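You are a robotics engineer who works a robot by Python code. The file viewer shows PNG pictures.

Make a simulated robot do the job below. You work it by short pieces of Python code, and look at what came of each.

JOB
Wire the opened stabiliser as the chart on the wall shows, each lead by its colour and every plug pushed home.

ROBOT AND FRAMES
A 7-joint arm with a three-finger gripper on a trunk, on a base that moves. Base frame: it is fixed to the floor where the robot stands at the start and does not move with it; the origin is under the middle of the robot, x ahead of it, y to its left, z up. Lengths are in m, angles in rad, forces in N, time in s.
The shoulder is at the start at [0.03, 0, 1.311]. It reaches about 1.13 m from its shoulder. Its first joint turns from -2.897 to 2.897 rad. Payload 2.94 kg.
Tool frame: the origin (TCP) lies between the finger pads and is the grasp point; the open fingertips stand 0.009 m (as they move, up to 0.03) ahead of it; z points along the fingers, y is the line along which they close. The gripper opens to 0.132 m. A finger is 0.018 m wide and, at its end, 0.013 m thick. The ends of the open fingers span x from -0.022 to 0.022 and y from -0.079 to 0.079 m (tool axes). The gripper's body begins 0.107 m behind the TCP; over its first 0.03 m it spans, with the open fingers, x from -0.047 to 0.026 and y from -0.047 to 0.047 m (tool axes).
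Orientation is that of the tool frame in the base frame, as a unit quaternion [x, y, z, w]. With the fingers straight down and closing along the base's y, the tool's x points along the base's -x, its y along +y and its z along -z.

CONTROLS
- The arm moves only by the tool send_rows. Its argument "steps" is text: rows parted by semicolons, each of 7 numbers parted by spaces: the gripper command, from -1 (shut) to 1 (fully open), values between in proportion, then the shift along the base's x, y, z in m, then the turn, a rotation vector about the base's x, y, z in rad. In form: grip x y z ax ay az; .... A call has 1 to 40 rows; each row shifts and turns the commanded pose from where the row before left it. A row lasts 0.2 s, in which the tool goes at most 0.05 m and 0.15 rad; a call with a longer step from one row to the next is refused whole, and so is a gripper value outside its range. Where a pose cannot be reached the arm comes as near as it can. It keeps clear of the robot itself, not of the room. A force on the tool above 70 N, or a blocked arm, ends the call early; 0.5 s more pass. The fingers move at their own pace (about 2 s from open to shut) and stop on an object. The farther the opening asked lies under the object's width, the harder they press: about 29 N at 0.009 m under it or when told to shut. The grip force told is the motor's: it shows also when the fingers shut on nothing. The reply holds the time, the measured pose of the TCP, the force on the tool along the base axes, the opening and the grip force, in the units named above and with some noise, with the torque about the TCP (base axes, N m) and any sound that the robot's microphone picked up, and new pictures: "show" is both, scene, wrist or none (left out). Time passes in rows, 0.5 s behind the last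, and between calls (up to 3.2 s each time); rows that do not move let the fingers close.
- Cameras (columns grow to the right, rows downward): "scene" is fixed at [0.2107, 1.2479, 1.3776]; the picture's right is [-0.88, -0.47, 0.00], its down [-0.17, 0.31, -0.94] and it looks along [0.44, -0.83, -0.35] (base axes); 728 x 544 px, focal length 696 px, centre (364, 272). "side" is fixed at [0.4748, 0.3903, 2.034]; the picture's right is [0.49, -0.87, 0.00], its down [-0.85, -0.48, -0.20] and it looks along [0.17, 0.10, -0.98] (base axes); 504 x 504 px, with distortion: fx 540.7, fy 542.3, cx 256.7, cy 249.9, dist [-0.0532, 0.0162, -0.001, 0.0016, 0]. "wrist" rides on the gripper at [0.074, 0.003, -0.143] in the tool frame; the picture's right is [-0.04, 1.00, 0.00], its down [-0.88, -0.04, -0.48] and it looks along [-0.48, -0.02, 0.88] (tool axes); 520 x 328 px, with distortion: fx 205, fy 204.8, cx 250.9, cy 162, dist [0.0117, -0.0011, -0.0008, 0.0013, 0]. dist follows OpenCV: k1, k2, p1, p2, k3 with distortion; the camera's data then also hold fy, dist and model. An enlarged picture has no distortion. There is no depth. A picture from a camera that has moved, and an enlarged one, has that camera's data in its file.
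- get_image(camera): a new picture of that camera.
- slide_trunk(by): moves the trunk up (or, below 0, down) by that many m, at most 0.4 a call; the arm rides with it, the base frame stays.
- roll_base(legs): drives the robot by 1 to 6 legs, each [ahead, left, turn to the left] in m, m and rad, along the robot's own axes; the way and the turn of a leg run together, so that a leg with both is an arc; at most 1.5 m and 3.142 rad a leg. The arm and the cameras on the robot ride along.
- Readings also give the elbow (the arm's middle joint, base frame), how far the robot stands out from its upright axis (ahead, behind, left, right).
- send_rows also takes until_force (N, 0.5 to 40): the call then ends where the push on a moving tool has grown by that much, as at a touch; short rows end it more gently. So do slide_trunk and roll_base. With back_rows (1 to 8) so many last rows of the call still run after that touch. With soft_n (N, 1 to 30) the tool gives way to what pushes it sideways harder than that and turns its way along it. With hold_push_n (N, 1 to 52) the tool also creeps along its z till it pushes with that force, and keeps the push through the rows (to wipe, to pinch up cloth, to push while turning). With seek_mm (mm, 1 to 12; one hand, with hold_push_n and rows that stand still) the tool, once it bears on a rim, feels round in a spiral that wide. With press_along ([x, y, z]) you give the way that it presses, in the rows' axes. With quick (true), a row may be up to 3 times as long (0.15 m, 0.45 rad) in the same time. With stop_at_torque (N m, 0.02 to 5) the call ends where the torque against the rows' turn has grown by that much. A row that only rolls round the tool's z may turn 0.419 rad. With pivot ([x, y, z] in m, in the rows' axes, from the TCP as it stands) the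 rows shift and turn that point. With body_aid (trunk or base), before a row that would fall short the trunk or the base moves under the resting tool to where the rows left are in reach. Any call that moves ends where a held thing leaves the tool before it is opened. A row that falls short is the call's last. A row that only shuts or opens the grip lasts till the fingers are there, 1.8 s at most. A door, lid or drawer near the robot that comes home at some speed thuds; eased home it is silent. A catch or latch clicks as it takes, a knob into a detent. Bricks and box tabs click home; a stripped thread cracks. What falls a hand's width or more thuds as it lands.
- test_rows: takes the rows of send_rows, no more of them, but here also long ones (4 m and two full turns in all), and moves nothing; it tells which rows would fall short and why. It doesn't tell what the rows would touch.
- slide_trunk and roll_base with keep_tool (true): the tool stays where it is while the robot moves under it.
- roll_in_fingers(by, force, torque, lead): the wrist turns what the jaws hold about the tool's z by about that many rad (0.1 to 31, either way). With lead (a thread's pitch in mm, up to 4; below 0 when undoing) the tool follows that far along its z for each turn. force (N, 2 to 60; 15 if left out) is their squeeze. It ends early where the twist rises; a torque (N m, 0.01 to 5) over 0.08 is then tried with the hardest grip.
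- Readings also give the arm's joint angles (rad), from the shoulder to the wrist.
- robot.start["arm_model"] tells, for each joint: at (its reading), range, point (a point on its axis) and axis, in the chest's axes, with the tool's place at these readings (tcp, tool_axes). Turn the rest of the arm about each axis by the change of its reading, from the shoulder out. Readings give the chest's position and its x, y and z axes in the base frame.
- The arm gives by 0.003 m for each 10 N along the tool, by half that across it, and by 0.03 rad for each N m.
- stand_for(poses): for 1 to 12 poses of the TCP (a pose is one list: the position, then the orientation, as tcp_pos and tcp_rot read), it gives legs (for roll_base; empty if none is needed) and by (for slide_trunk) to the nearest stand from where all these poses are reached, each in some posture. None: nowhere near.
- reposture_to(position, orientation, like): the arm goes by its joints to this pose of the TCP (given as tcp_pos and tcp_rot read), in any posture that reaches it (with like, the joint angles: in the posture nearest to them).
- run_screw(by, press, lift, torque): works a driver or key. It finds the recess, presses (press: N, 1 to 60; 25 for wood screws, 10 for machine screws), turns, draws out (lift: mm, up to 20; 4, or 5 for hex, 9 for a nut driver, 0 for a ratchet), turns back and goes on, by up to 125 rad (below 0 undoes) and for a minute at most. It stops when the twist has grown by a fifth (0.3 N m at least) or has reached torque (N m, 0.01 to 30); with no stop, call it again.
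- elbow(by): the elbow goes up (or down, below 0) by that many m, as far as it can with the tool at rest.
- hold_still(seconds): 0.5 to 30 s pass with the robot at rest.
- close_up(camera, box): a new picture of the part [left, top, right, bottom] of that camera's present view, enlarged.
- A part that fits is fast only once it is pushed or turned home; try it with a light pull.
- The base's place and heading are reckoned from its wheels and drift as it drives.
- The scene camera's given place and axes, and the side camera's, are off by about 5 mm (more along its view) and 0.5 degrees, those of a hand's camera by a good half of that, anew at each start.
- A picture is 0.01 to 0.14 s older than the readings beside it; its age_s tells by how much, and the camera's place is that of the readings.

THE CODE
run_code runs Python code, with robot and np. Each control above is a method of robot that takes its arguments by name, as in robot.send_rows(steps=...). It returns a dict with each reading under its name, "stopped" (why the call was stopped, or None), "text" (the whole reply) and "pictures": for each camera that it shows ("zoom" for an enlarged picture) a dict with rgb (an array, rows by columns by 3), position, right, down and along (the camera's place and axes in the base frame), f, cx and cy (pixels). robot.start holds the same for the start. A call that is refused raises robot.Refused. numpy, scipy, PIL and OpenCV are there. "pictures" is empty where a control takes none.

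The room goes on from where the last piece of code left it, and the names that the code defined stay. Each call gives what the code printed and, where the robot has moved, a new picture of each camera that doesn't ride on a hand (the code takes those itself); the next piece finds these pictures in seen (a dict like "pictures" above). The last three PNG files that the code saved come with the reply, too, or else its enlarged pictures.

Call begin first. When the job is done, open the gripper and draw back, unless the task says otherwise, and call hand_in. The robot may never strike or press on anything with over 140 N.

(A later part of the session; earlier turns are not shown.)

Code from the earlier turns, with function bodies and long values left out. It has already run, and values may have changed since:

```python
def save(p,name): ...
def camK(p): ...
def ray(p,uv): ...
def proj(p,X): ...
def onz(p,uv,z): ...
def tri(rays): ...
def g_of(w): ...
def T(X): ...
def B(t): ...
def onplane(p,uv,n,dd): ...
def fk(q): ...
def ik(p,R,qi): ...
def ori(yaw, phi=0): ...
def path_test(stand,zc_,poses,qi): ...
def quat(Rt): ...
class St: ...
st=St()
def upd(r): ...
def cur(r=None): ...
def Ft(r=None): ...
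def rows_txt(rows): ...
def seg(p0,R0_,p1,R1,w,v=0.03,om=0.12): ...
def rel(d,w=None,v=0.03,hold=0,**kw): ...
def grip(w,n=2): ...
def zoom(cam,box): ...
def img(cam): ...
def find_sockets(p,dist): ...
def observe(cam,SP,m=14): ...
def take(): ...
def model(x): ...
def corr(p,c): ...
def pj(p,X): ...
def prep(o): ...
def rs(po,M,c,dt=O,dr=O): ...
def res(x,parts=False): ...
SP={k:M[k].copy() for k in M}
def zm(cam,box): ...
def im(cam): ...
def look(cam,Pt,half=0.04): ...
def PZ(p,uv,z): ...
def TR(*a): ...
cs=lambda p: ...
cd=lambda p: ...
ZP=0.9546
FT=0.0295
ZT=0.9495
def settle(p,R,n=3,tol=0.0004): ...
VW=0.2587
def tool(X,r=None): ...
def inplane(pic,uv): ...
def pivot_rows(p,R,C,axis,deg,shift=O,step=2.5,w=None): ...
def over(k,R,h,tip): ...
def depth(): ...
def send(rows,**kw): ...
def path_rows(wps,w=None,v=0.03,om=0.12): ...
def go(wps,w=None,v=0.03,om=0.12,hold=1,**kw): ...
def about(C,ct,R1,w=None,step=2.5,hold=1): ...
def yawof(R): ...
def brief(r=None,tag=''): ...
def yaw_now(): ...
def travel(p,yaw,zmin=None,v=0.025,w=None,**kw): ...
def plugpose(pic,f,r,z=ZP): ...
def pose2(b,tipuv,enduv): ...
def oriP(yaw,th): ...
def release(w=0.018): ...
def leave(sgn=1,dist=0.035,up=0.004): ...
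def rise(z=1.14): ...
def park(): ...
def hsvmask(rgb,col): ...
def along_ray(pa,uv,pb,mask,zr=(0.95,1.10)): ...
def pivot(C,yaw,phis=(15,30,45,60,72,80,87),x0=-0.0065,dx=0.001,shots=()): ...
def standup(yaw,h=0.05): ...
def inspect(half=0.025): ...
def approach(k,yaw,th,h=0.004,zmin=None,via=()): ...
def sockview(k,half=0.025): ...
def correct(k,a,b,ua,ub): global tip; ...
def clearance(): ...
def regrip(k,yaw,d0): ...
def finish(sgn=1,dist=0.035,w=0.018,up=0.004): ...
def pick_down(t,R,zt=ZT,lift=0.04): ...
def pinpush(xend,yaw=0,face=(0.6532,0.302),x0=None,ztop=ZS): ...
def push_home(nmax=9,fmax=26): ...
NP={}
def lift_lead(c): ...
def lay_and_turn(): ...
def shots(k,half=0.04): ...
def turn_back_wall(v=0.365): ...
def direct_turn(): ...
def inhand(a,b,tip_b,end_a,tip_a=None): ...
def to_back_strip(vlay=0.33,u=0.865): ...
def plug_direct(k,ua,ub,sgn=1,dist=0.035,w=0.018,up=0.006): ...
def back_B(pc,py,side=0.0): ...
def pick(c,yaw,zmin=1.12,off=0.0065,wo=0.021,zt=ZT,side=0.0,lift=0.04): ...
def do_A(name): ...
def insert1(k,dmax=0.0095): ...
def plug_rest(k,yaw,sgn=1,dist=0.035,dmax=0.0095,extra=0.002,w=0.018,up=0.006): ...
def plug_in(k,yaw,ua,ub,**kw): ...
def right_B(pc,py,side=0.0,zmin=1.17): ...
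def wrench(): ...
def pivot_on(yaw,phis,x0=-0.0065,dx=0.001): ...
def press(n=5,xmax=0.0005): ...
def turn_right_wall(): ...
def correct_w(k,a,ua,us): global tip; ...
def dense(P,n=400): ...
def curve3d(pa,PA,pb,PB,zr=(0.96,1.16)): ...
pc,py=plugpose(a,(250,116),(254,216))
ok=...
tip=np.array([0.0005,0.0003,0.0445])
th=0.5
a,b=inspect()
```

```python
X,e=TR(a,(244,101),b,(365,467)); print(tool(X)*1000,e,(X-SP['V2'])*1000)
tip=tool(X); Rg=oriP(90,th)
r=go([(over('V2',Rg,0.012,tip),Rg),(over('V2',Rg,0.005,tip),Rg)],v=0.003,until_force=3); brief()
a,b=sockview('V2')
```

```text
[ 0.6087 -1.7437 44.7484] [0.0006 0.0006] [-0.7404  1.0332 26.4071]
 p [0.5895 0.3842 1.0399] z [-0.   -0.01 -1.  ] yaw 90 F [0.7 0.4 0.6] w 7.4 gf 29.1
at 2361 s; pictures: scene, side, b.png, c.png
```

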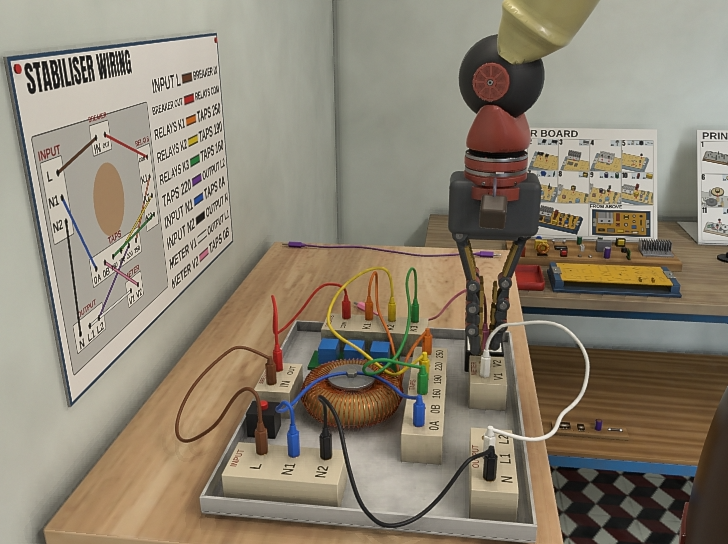

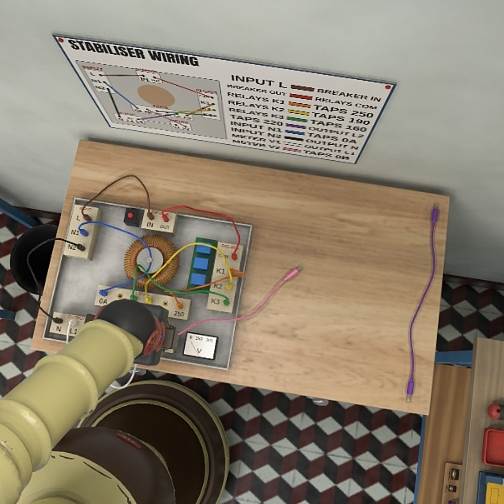

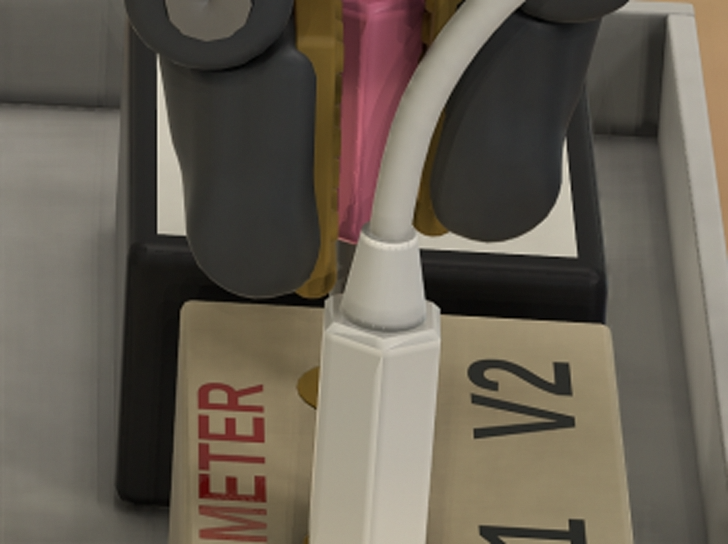

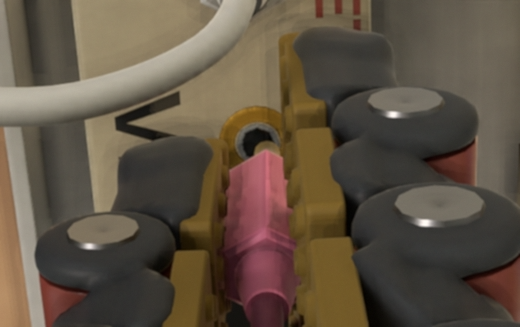

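```python
correct_w('V2',a,(267,144),(257,141))
ok=plug_rest('V2',90,dist=0,w=0.026); print(ok,st.heard)
save(look('scene',SP['V2']+[0,0,0.05],0.07),'b.png'); save(look('wrist',SP['V2']+[0,0,0.04],0.05),'c.png')
```

```text
tip tool [ 0.9 -1.8 44.7] sock seen-known [-0.4 -0.  -0. ] tip-sock [1.4 1.  3.8]
now [-0.5 -1.6  4.2]
now [0.8 1.9 3.8]
  ins d/F -0.1/0 0.7/4 4.7/3 7.2/3 7.8/7 10.5/10 clr 4.3 [-1.5  0.6] [-4.2 -2.2 10.3]
regrip p [0.5878 0.3827 1.0323] z [ 0.  0. -1.] yaw 90 F [-0.   0.4 -0.1] w 15.6 gf 0.0 
grip 0.0072
   >> ['heard: snap']
  push dz/F 0.3/7 1.8/8 3.2/14 3.2/17 3.2/23 Fxy [-6.1 -0.1] clr 8.7
home True
open p [0.5867 0.3833 1.0298] z [-0.  0. -1.] yaw 90 F [ 0.1 -0.5 -0.6] w 25.4 gf 0.1 
True ['heard: snap']
at 2379 s; pictures: scene, side, b.png, c.png
```

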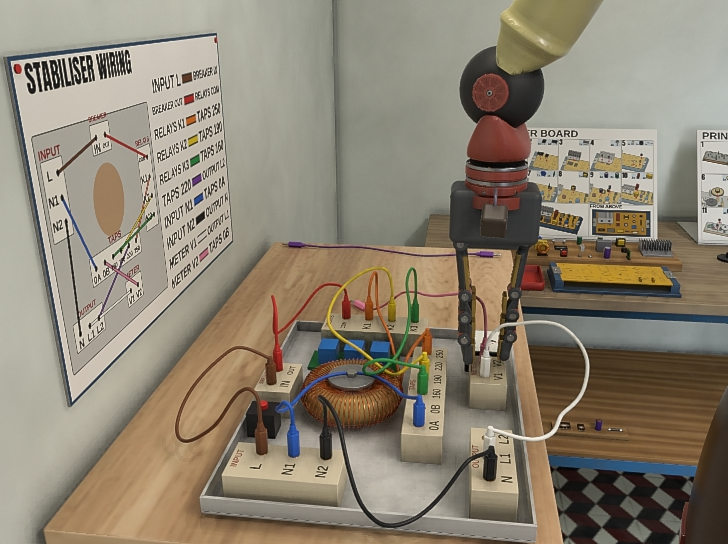

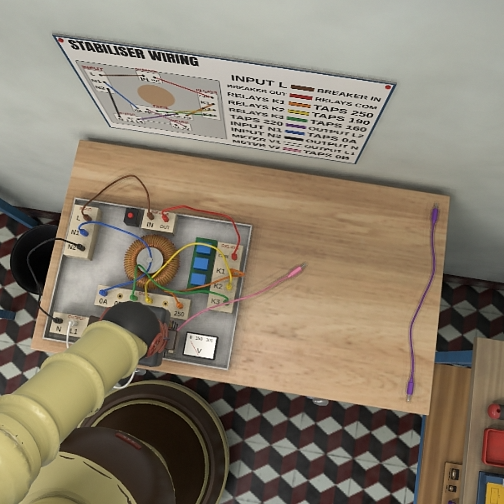

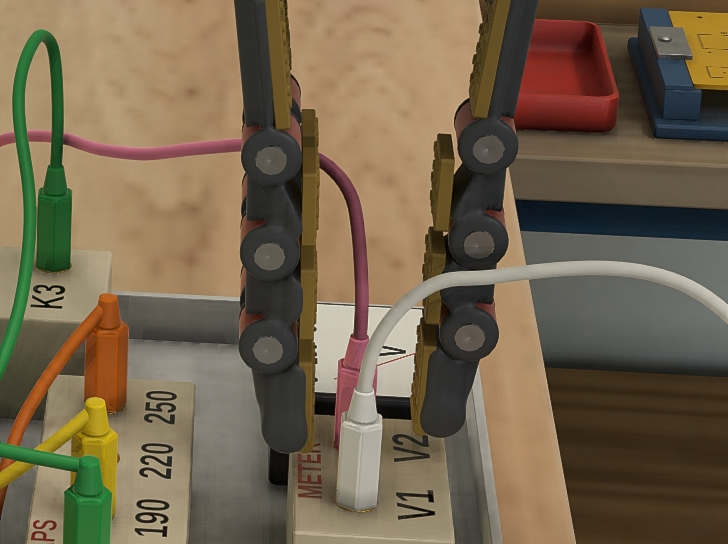

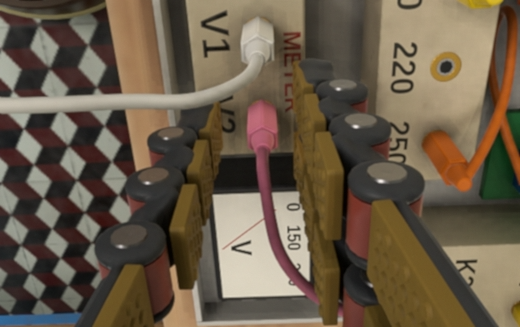

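```python
r=rel([0.005,0.011,0.002],v=0.002,until_force=2.5,hold=1); brief()
save(look('wrist',SP['V2']+[0,0,0.04],0.06),'a.png')
if rise(1.16):
    travel((0.66,0.15,1.17),10,zmin=1.17,v=0.03,w=0.02); brief()
    a=look('wrist',np.array([0.76,0.16,ZP]),0.06); save(a,'c.png')
save(look('scene',np.array([0.62,0.35,1.02]),0.12),'b.png'); print(st.heard)
```

```text
p [0.5915 0.3941 1.0301] z [-0.  0. -1.] yaw 90 F [-0.8 -0.4  0.5] w 25.4 gf 0.0 
rise p [0.5903 0.3929 1.1585] z [-0.  0. -1.] yaw 90 F [-0.   0.5 -0.3] w 25.4 gf 0.0 
 p [0.66   0.1507 1.1698] z [-0.  0. -1.] yaw 11 F [ 0.5  0.2 -0.9] w 20.4 gf 0.0 
['heard: snap']
at 2390 s; pictures: scene, side, a.png, c.png, b.png
```

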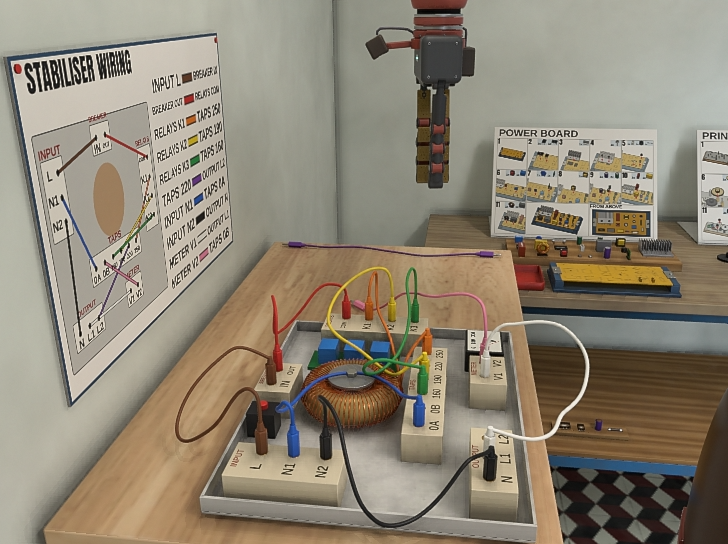

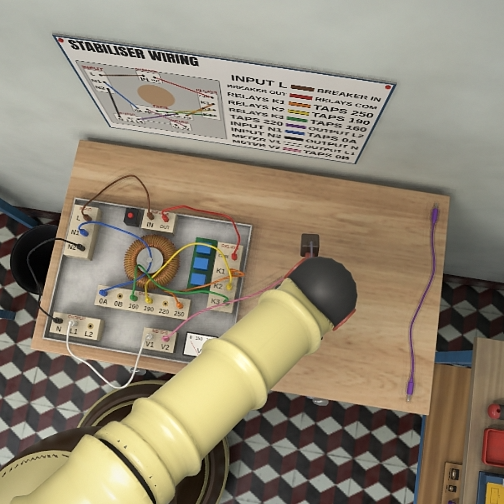

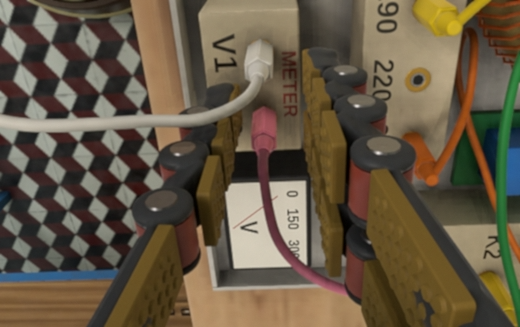

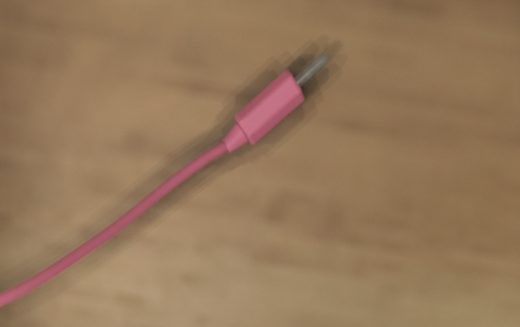

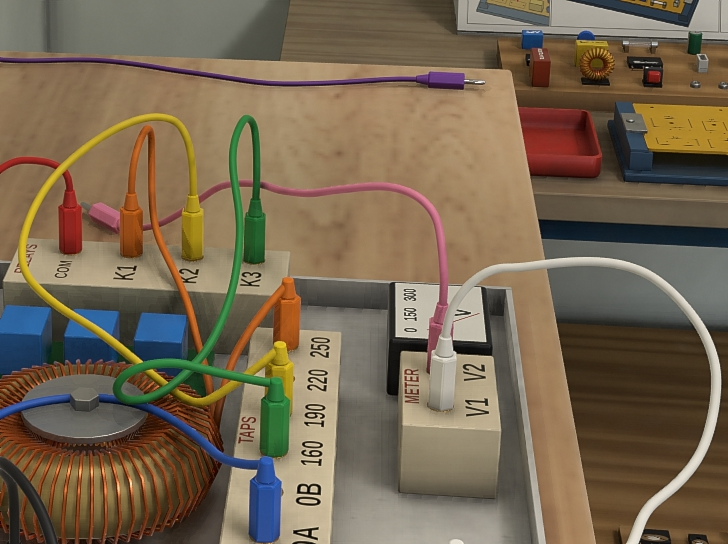

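```python
pc,py0=plugpose(a,(296,85),(242,131))
py=-21
travel((pc[0]-0.02,pc[1]+0.008,1.06),py,zmin=1.12,v=0.02,until_force=3); brief(); print(st.r['joint angles'])
a=look('wrist',pc,0.04); save(a,'c.png')
```

```text
plug len 24.0 [0.7623 0.1571 0.9546] yaw 313.7
 p [0.743  0.1635 1.0596] z [-0. -0. -1.] yaw 339 F [-0.9  0.8 -0.9] w 20.4 gf 0.0 
[0.223, 0.545, 0.08, 1.613, -0.003, 0.899, 2.944]
at 2397 s; pictures: scene, side, c.png
```

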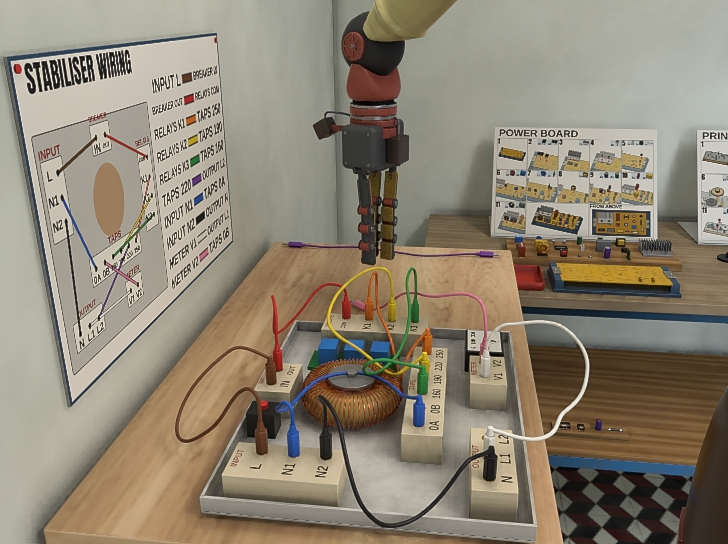

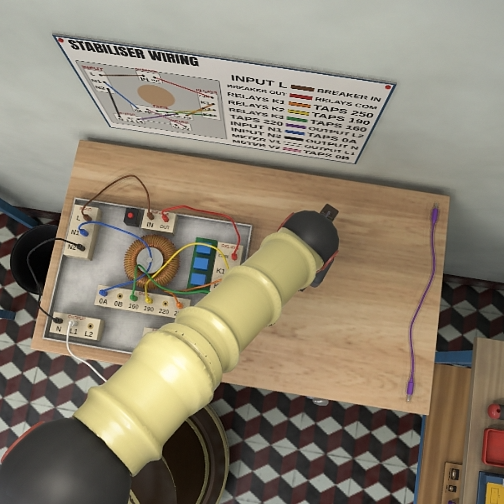

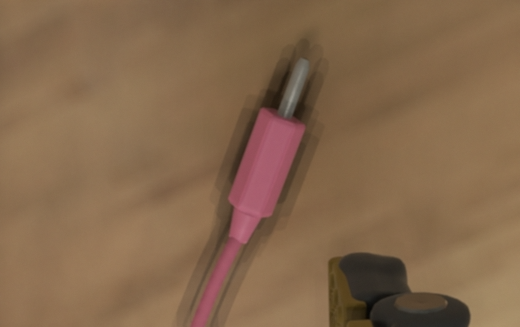

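```python
def nudge(pc,py):
    R=ori(py); t=np.array([pc[0],pc[1],0])+R[:,0]*0.005+R[:,1]*0.003
    go([(t+[0,0,ZT+0.06],R)],w=0.030,v=0.012,until_force=3)
    r=go([(t+[0,0,ZT+FT+0.0025],R)],v=0.003,until_force=3); brief()
    if not r['stopped']:
        for w_ in (0.025,0.019,0.0132): grip(w_,2)
        brief(); grip(0.02,2); rel(np.array([0,0,0.07])-R[:,0]*0.0,v=0.008,until_force=3,hold=1); rel(-R[:,0]*0.02,v=0.01,hold=1)
pc,py0=plugpose(a,(283,116),(249,209)); st.heard=[]
nudge(pc,-21)
a=look('wrist',pc,0.04); save(a,'c.png'); print(st.heard)
```

```text
plug len 23.7 [0.7616 0.1559 0.9546] yaw 315.5
 p [0.7643 0.1531 0.9823] z [ 0.01 -0.   -1.  ] yaw 339 F [-0.1  0.1  0.3] w 29.5 gf 0.1 
 p [0.7655 0.1526 0.9804] z [ 0. -0. -1.] yaw 339 F [ 0.3 -0.4  0. ] w 13.6 gf 0.0 
[]
at 2410 s; pictures: scene, side, c.png
```

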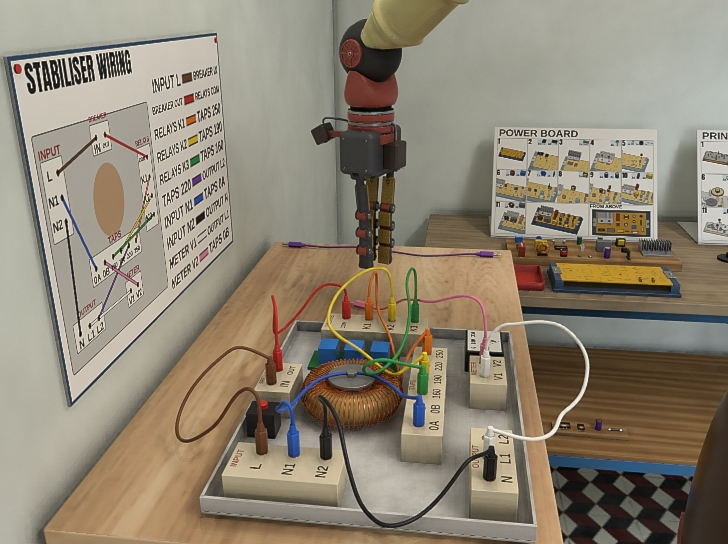

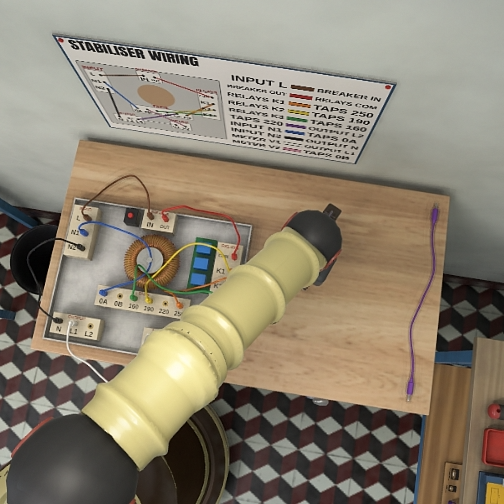

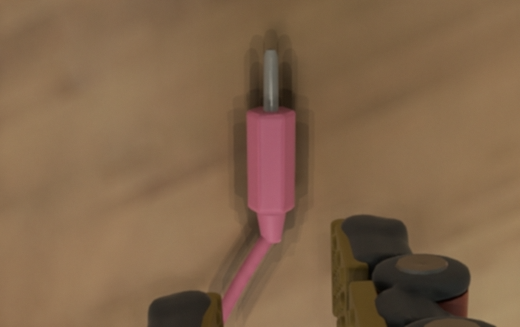

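```python
st.heard=[]
pc,py0=plugpose(a,(271,112),(271,211))
ok=pick(pc,-21,zmin=1.04,wo=0.02); print(ok)
if ok:
    for p_,y_ in [((0.72,0.13,1.02),-10),((0.62,0.11,1.02),10),((0.53,0.13,1.04),20),((0.53,0.22,1.05),10),((0.6215,VW,1.045),0)]:
        r=travel(p_,y_,v=0.015,until_force=3)
        if r['stopped']: break
brief(); p,R=cur(); save(look('wrist',p+R@[0,0,0.02],0.08),'c.png'); save(look('scene',p+[0,0.04,-0.02],0.09),'b.png'); print(st.heard)
```

```text
plug len 24.0 [0.7607 0.1534 0.9546] yaw 336.0
table p [0.7643 0.1519 0.9789] z [ 0.  0. -1.] yaw 339 F [-0.2 -0.   0.2] w 20.2 gf 0.0 STOP:stopped in row 7: the force on the tool changed by as much a
grip 0.0116
True
 p [0.6212 0.2591 1.0461] z [-0. -0. -1.] yaw 0 F [0.3 0.8 0.5] w 11.6 gf 17.8 
[]
at 2439 s; pictures: scene, side, c.png, b.png
```

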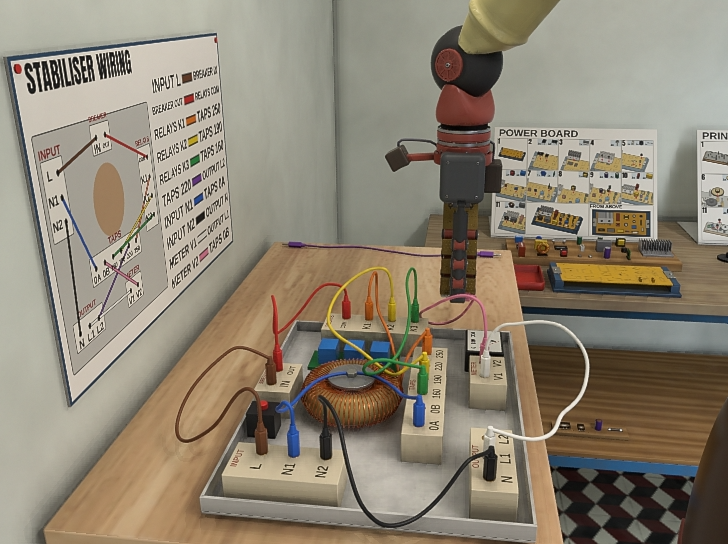

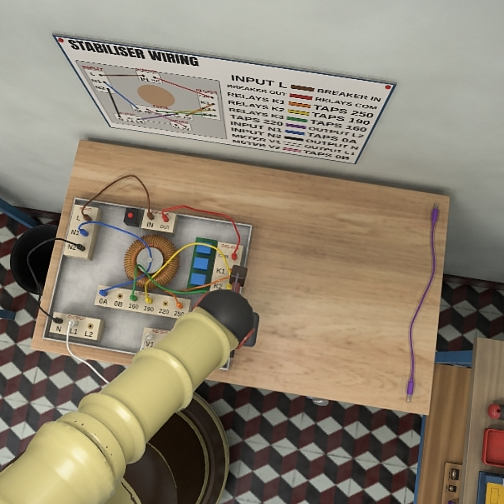

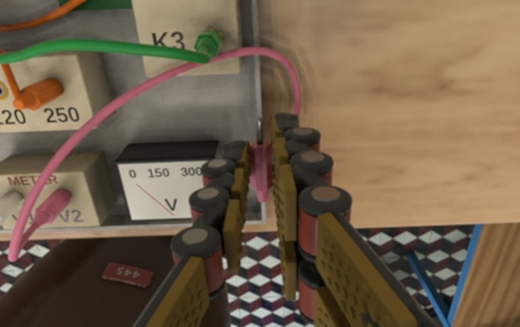

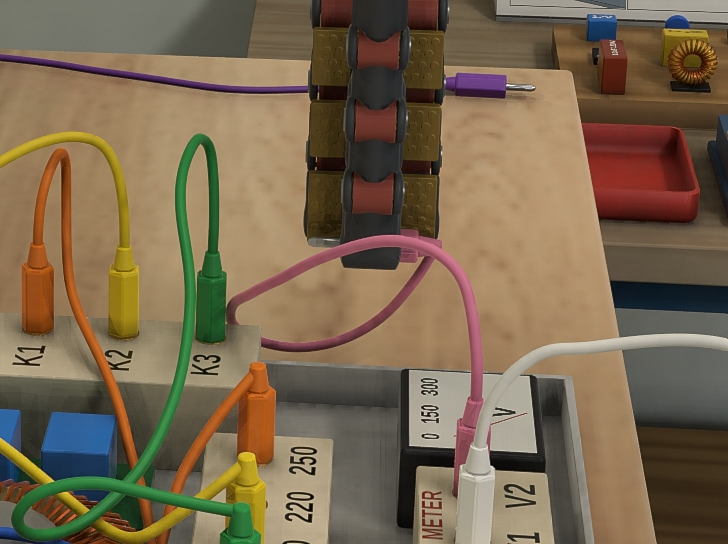

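```python
st.heard=[]
r=go([((0.6215,VW-0.008,1.04),ori(0)),((0.6215,VW-0.008,1.02),ori(0)),((0.6215,VW,1.015),ori(0))],v=0.004,until_force=2.5); brief()
p,R=cur(); save(look('wrist',p+R@[0,0,0.03],0.05),'a.png')
if not r['stopped']:
    ok=turn_right_wall(); print(ok)
a,b=inspect(); print(st.heard)
```

```text
p [0.6215 0.2589 1.0144] z [-0. -0. -1.] yaw 0 F [ 0.2  0.8 -0.3] w 11.6 gf 17.0 
wall [-6.  -1.1 24.6] p [0.6209 0.2575 1.0034] z [ 0.  0. -1.] yaw 360 F [-0.2  0.1  1.2] w 11.6 gf 17.6 STOP:stopped in row 11: the force on the tool changed by as much 
  pivot 20:F2 w11.6 | 40:F2 w11.6 | 60:F2 w11.3 | 74:F0 w10.0 | 84:F1 w10.0
  press x-3.6 F1 | x-2.5 F1 | x-0.2 F3 | x0.4 F2 | x2.3 F5 w 0.01
up p [0.6132 0.2594 1.0506] z [ 0.  0. -1.] yaw 0 F [-0.7  0.2  0.9] w 10.0 gf 29.1 
True
[]
at 2466 s; pictures: scene, side, a.png, b.png, c.png
```

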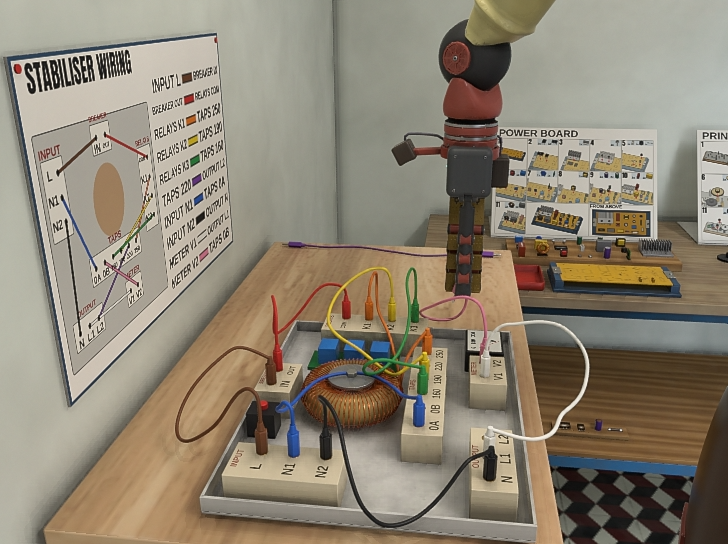

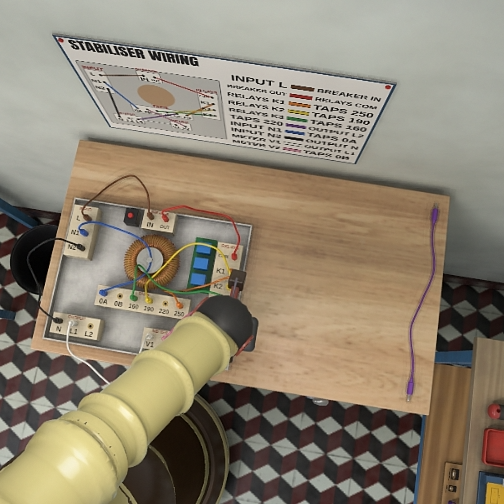

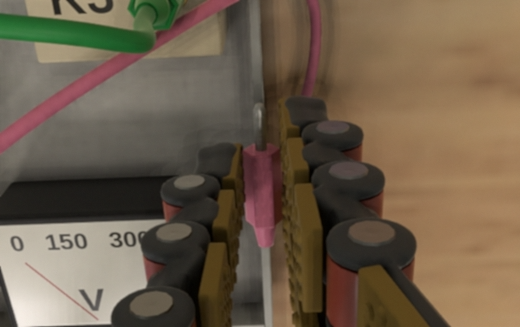

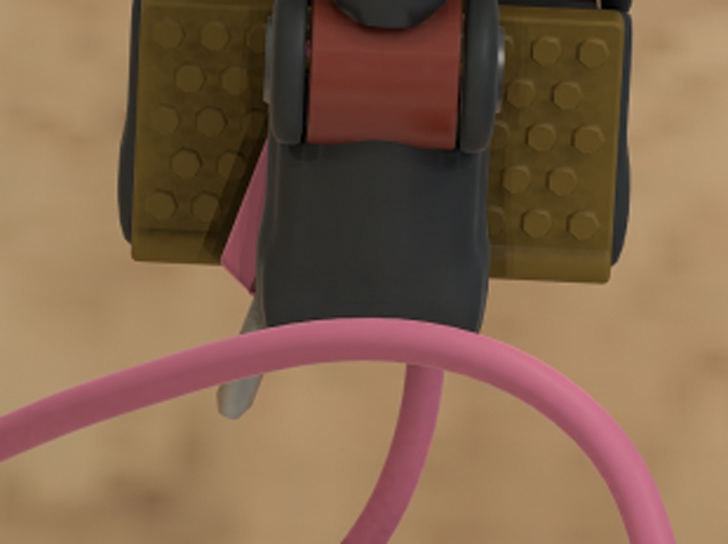

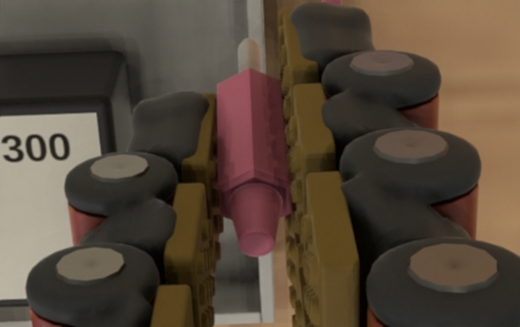

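```python
tip,th=inhand(a,b,(230,417),(256,243),(248,41))
st.heard=[]
for p_,y_ in [((0.59,0.24,1.10),0),((0.57,0.28,1.22),30),((0.59,0.42,1.28),70),((0.60,0.55,1.24),100),((0.60,0.61,1.17),110),((0.61,0.55,1.15),150),((0.635,0.495,1.11),180)]:
    r=travel(p_,y_,v=0.015,until_force=2.5)
    if r['stopped']: break
brief()
a,b=inspect(); save(look('scene',np.array([0.65,0.45,1.06]),0.1),'a.png'); print(st.heard)
```

```text
tip [12.2 -1.2 39.8] end [-0.6 -0.6 -4.3] theta 16.1 psi -0.7
 p [0.6348 0.4959 1.1101] z [-0. -0. -1.] yaw 180 F [ 0.6  1.1 -0.1] w 10.0 gf 29.0 
[]
at 2499 s; pictures: scene, side, b.png, c.png, a.png
```

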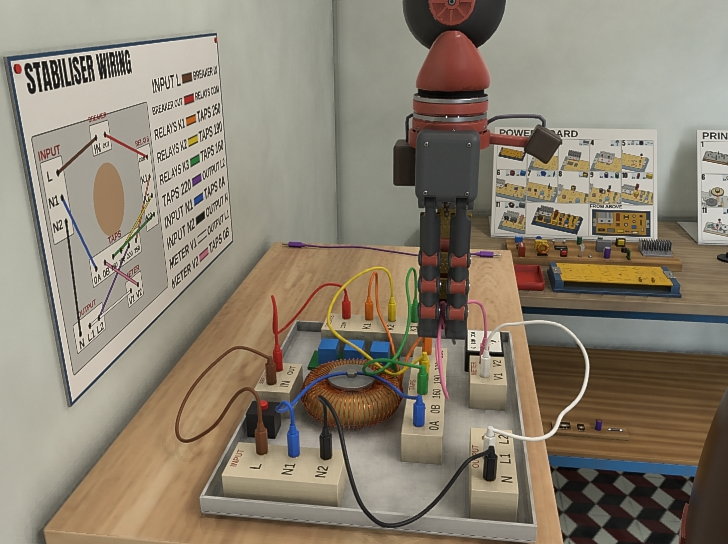

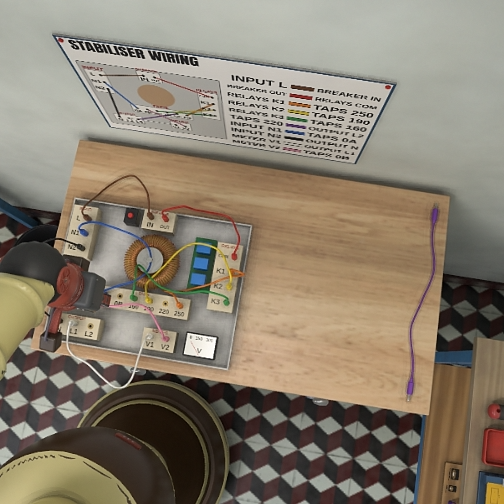

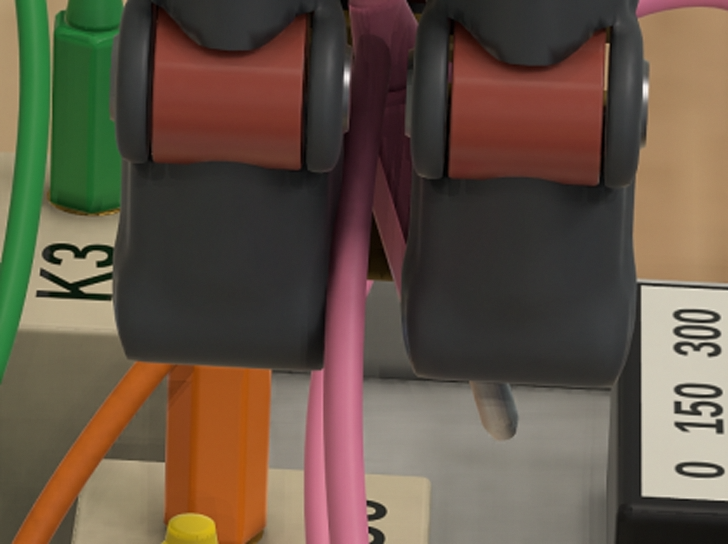

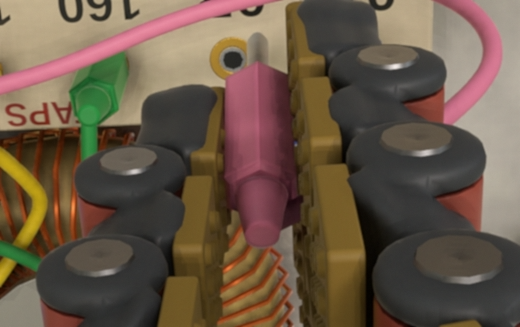

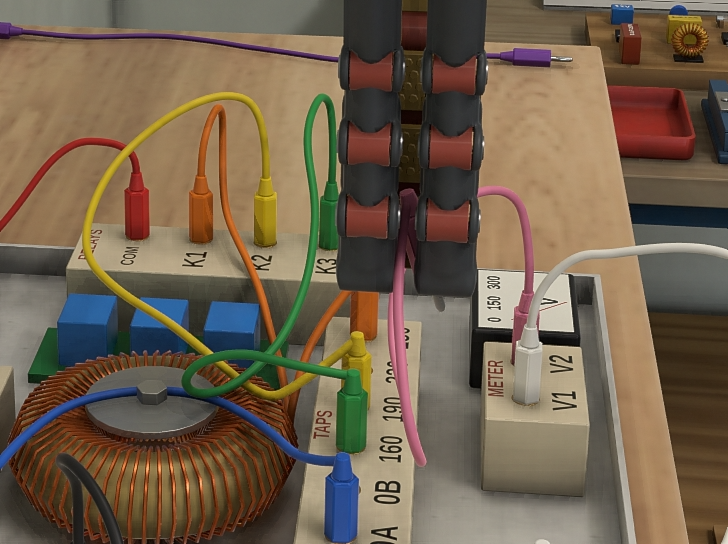

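```python
tip,th=inhand(a,b,(502,438),(262,233),(257,35))
r=go([((0.615,0.49,1.11),ori(180)),((0.612,0.485,1.065),ori(180))],v=0.005,until_force=2.5); brief()
save(look('scene',np.array([0.63,0.48,1.03]),0.08),'b.png'); save(look('side',np.array([0.62,0.47,1.01]),0.12),'a.png'); save(im('wrist'),'c.png')
```

```text
tip [13.3  0.1 41.2] end [ 0.2  0.3 -2.9] theta 16.4 psi -0.2
 p [0.6114 0.4849 1.0647] z [-0. -0. -1.] yaw 180 F [0.1 0.2 0.4] w 10.0 gf 29.1
at 2503 s; pictures: scene, side, b.png, a.png, c.png
```

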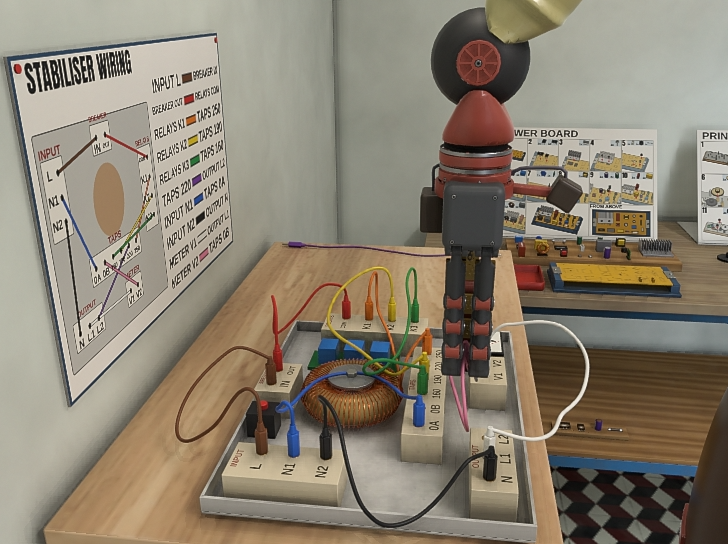

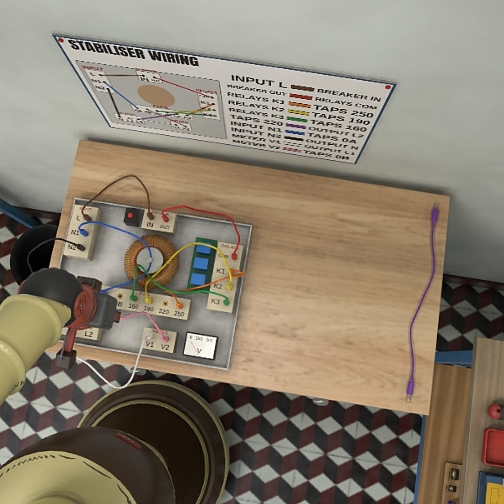

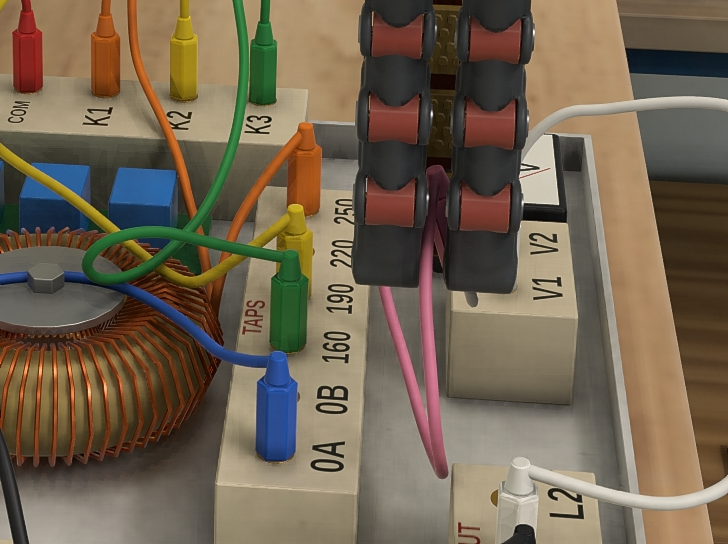

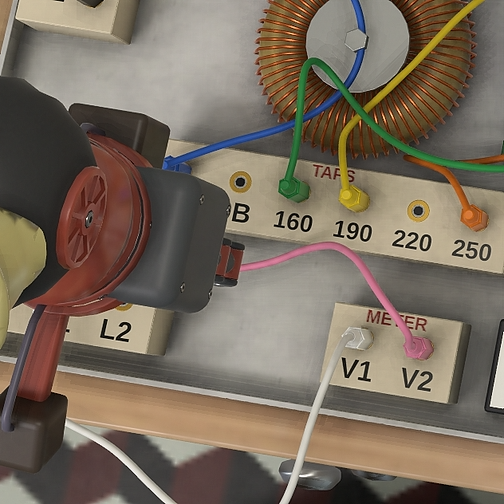

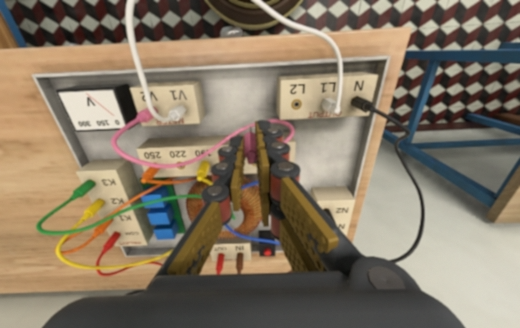

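```python
st.heard=[]
Y0=10
wps=[((0.605,0.47,1.25),ori(180)),((0.60,0.47,1.25),ori(120)),((0.60,0.47,1.25),ori(60)),((0.60,0.48,1.25),ori(Y0)),((0.595,0.485,1.12),ori(Y0)),((0.61,0.485,1.065),ori(Y0))]
t_=robot.test_rows(steps=rows_txt(path_rows(wps+[(over('0B',oriP(Y0,15),0.0,tip),oriP(Y0,15)),(SP['0B']+[0,0,0.035],ori(Y0))],v=0.045,om=0.14)[0]))['text']; print(t_)
if 'every row' in t_:
    r=go(wps[:4],v=0.012,until_force=2.5); brief()
    save(look('scene',cur()[0]+[0,0,-0.06],0.08),'a.png')
    if not r['stopped']: r=go(wps[4:],v=0.008,until_force=2.5); brief()
save(look('scene',np.array([0.62,0.48,1.03]),0.08),'b.png'); save(im('wrist'),'c.png'); print(st.heard)
```

```text
every row is in reach
 p [0.6006 0.4811 1.2497] z [-0.01 -0.   -1.  ] yaw 10 F [-0.3 -0.1 -0.6] w 10.0 gf 28.8 
 p [0.6119 0.4849 1.0668] z [-0. -0. -1.] yaw 10 F [-0.2  0.2  0.3] w 10.0 gf 29.0 
[]
at 2525 s; pictures: scene, side, a.png, b.png, c.png
```

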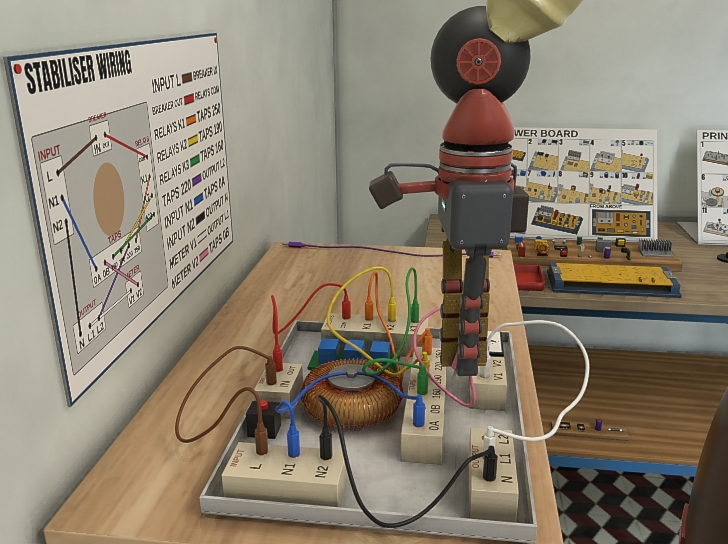

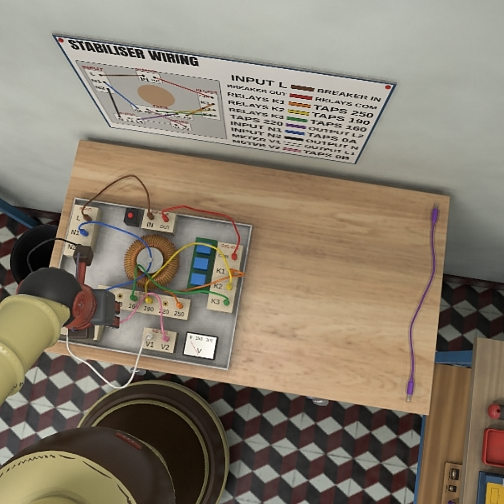

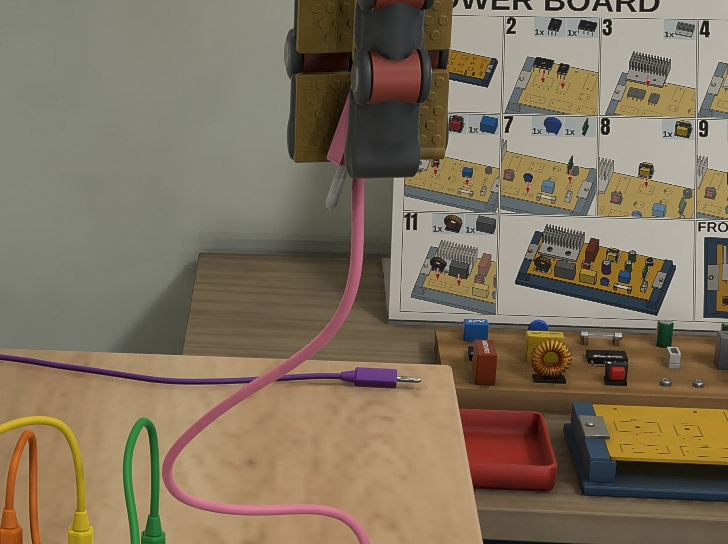

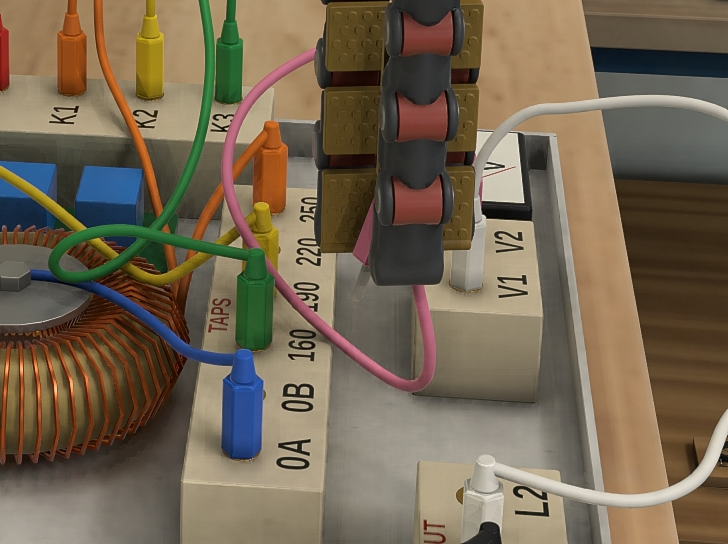

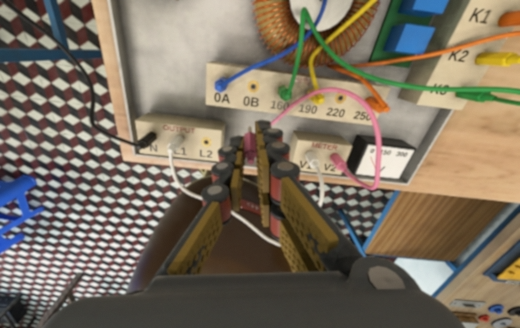

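```python
st.heard=[]
th=15; Rg=oriP(Y0,th)
r=go([((0.605,0.487,1.045),ori(Y0))],v=0.005,until_force=2.5); brief()
save(look('scene',np.array([0.62,0.48,1.01]),0.06),'a.png')
r=go([(over('0B',Rg,0.014,tip)+[-0.025,0,0],Rg),(over('0B',Rg,0.014,tip),Rg)],v=0.004,until_force=2.5); brief()
b=look('scene',SP['0B']+[-0.01,0,0.015],0.045); save(b,'b.png'); a=look('wrist',SP['0B']+[0,0,0.008],0.035); save(a,'c.png'); print(st.heard)
```

```text
p [0.6053 0.4888 1.044 ] z [-0. -0. -1.] yaw 10 F [-0.1 -0.3  0.7] w 10.0 gf 28.7 
 p [0.6515 0.4883 1.0494] z [-0.26 -0.04 -0.97] yaw 10 F [-0.2 -0.8 -0.4] w 10.0 gf 29.5 
[]
at 2530 s; pictures: scene, side, a.png, b.png, c.png
```

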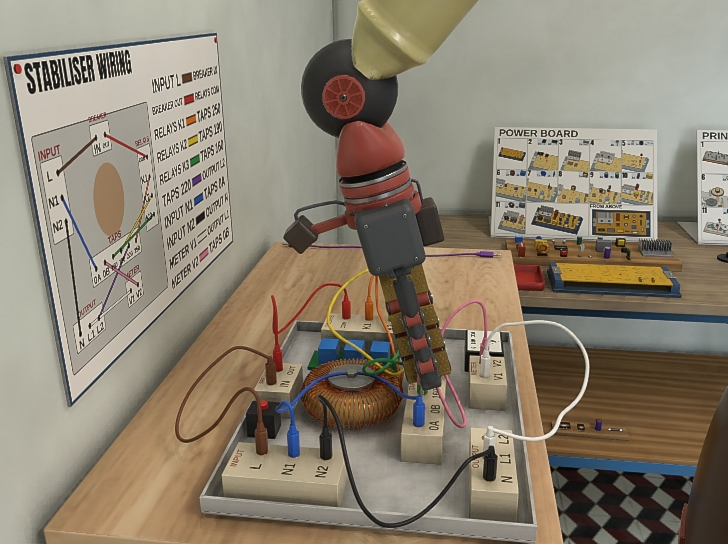

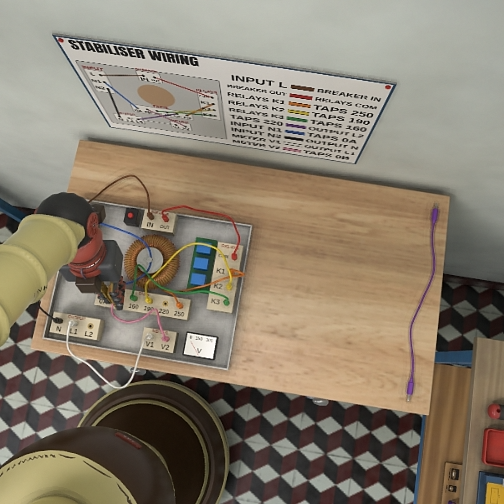

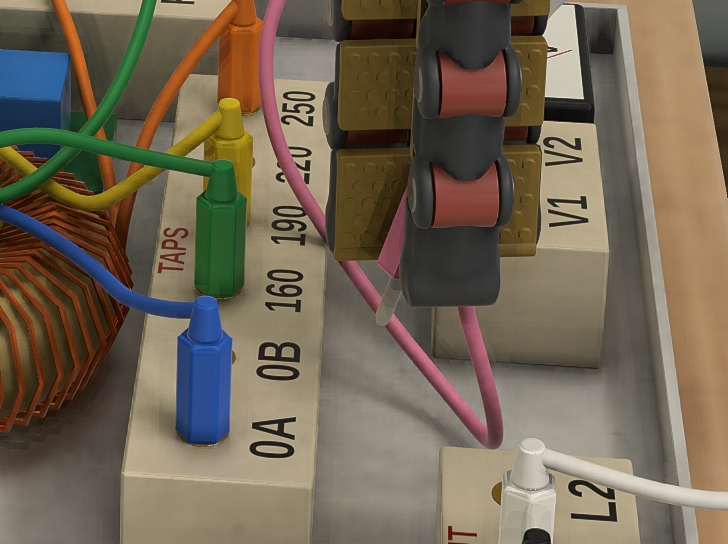

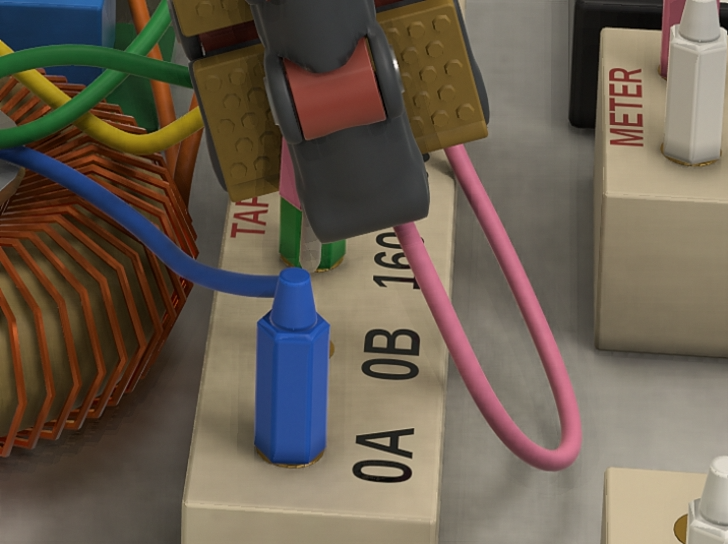

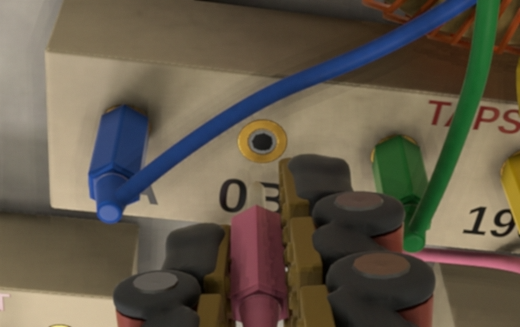

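```python
X,e=TR(a,(255,181),b,(309,268)); print(tool(X)*1000,e,(X-SP['0B'])*1000, tip*1000)
r=go([(over('0B',Rg,0.005,tip),Rg)],v=0.002,until_force=3); brief()
a,b=sockview('0B')
```

```text
[12.1106 -0.7213 41.1044] [0.0006 0.0006] [-0.4872  0.9308 15.2345] [13.2538  0.1457 41.1728]
 p [0.6503 0.4891 1.04  ] z [-0.26 -0.04 -0.97] yaw 10 F [ 0.6  1.  -0.7] w 10.0 gf 29.1
at 2531 s; pictures: scene, side, b.png, c.png
```

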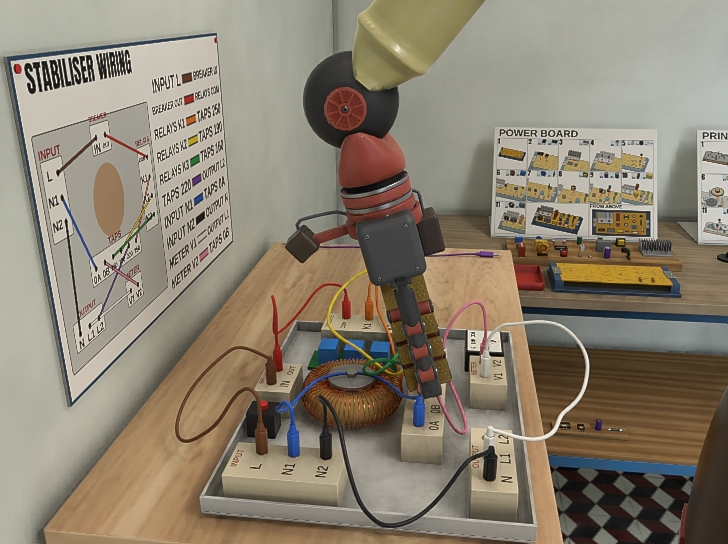

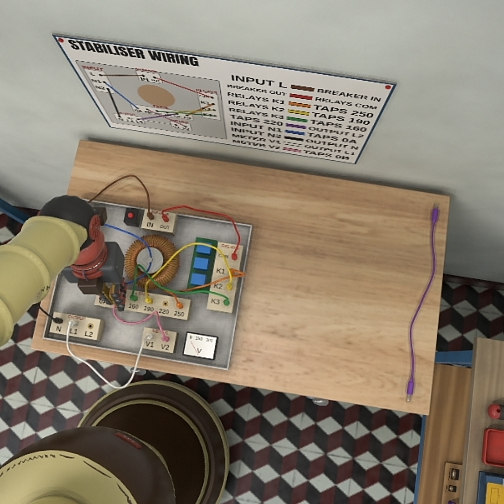

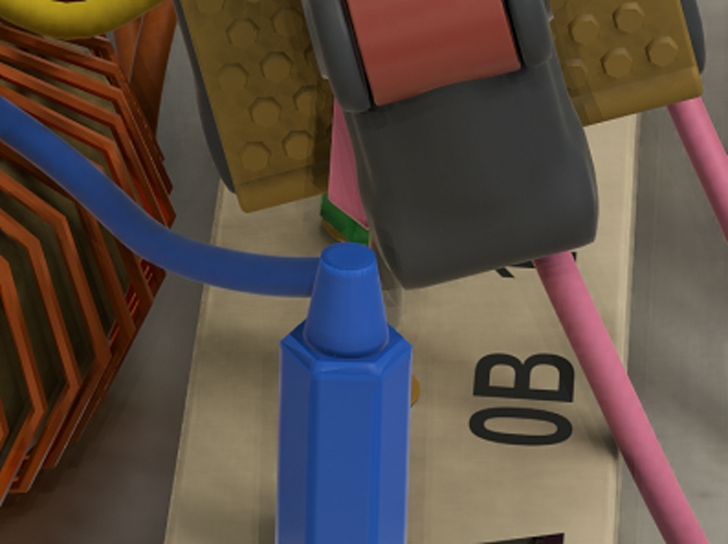

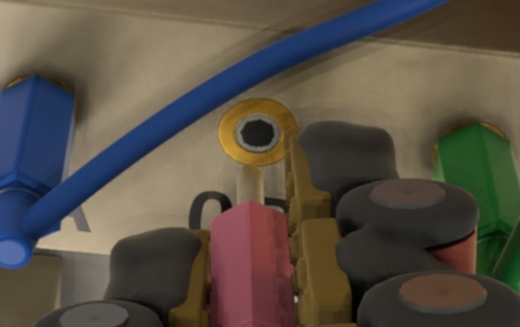

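```python
tip=np.array([0.0125,-0.0005,0.0411])
correct_w('0B',a,(251,168),(258,133))
d0=insert1('0B'); print(d0)
a,b=sockview('0B')
```

```text
tip tool [11.4 -0.  41.1] sock seen-known [-0.4  0.2 -0. ] tip-sock [-1.8  0.8  6. ]
now [ 0.4 -0.2  4.8]
  ins d/F -2.3/0 1.3/-0 2.4/1 4.8/5 8.2/6 clr 0.3 [ 0.7 -0.4] [ 0.5 -3.1  6.4]
0.00815689185016466
at 2537 s; pictures: scene, side, b.png, c.png
```

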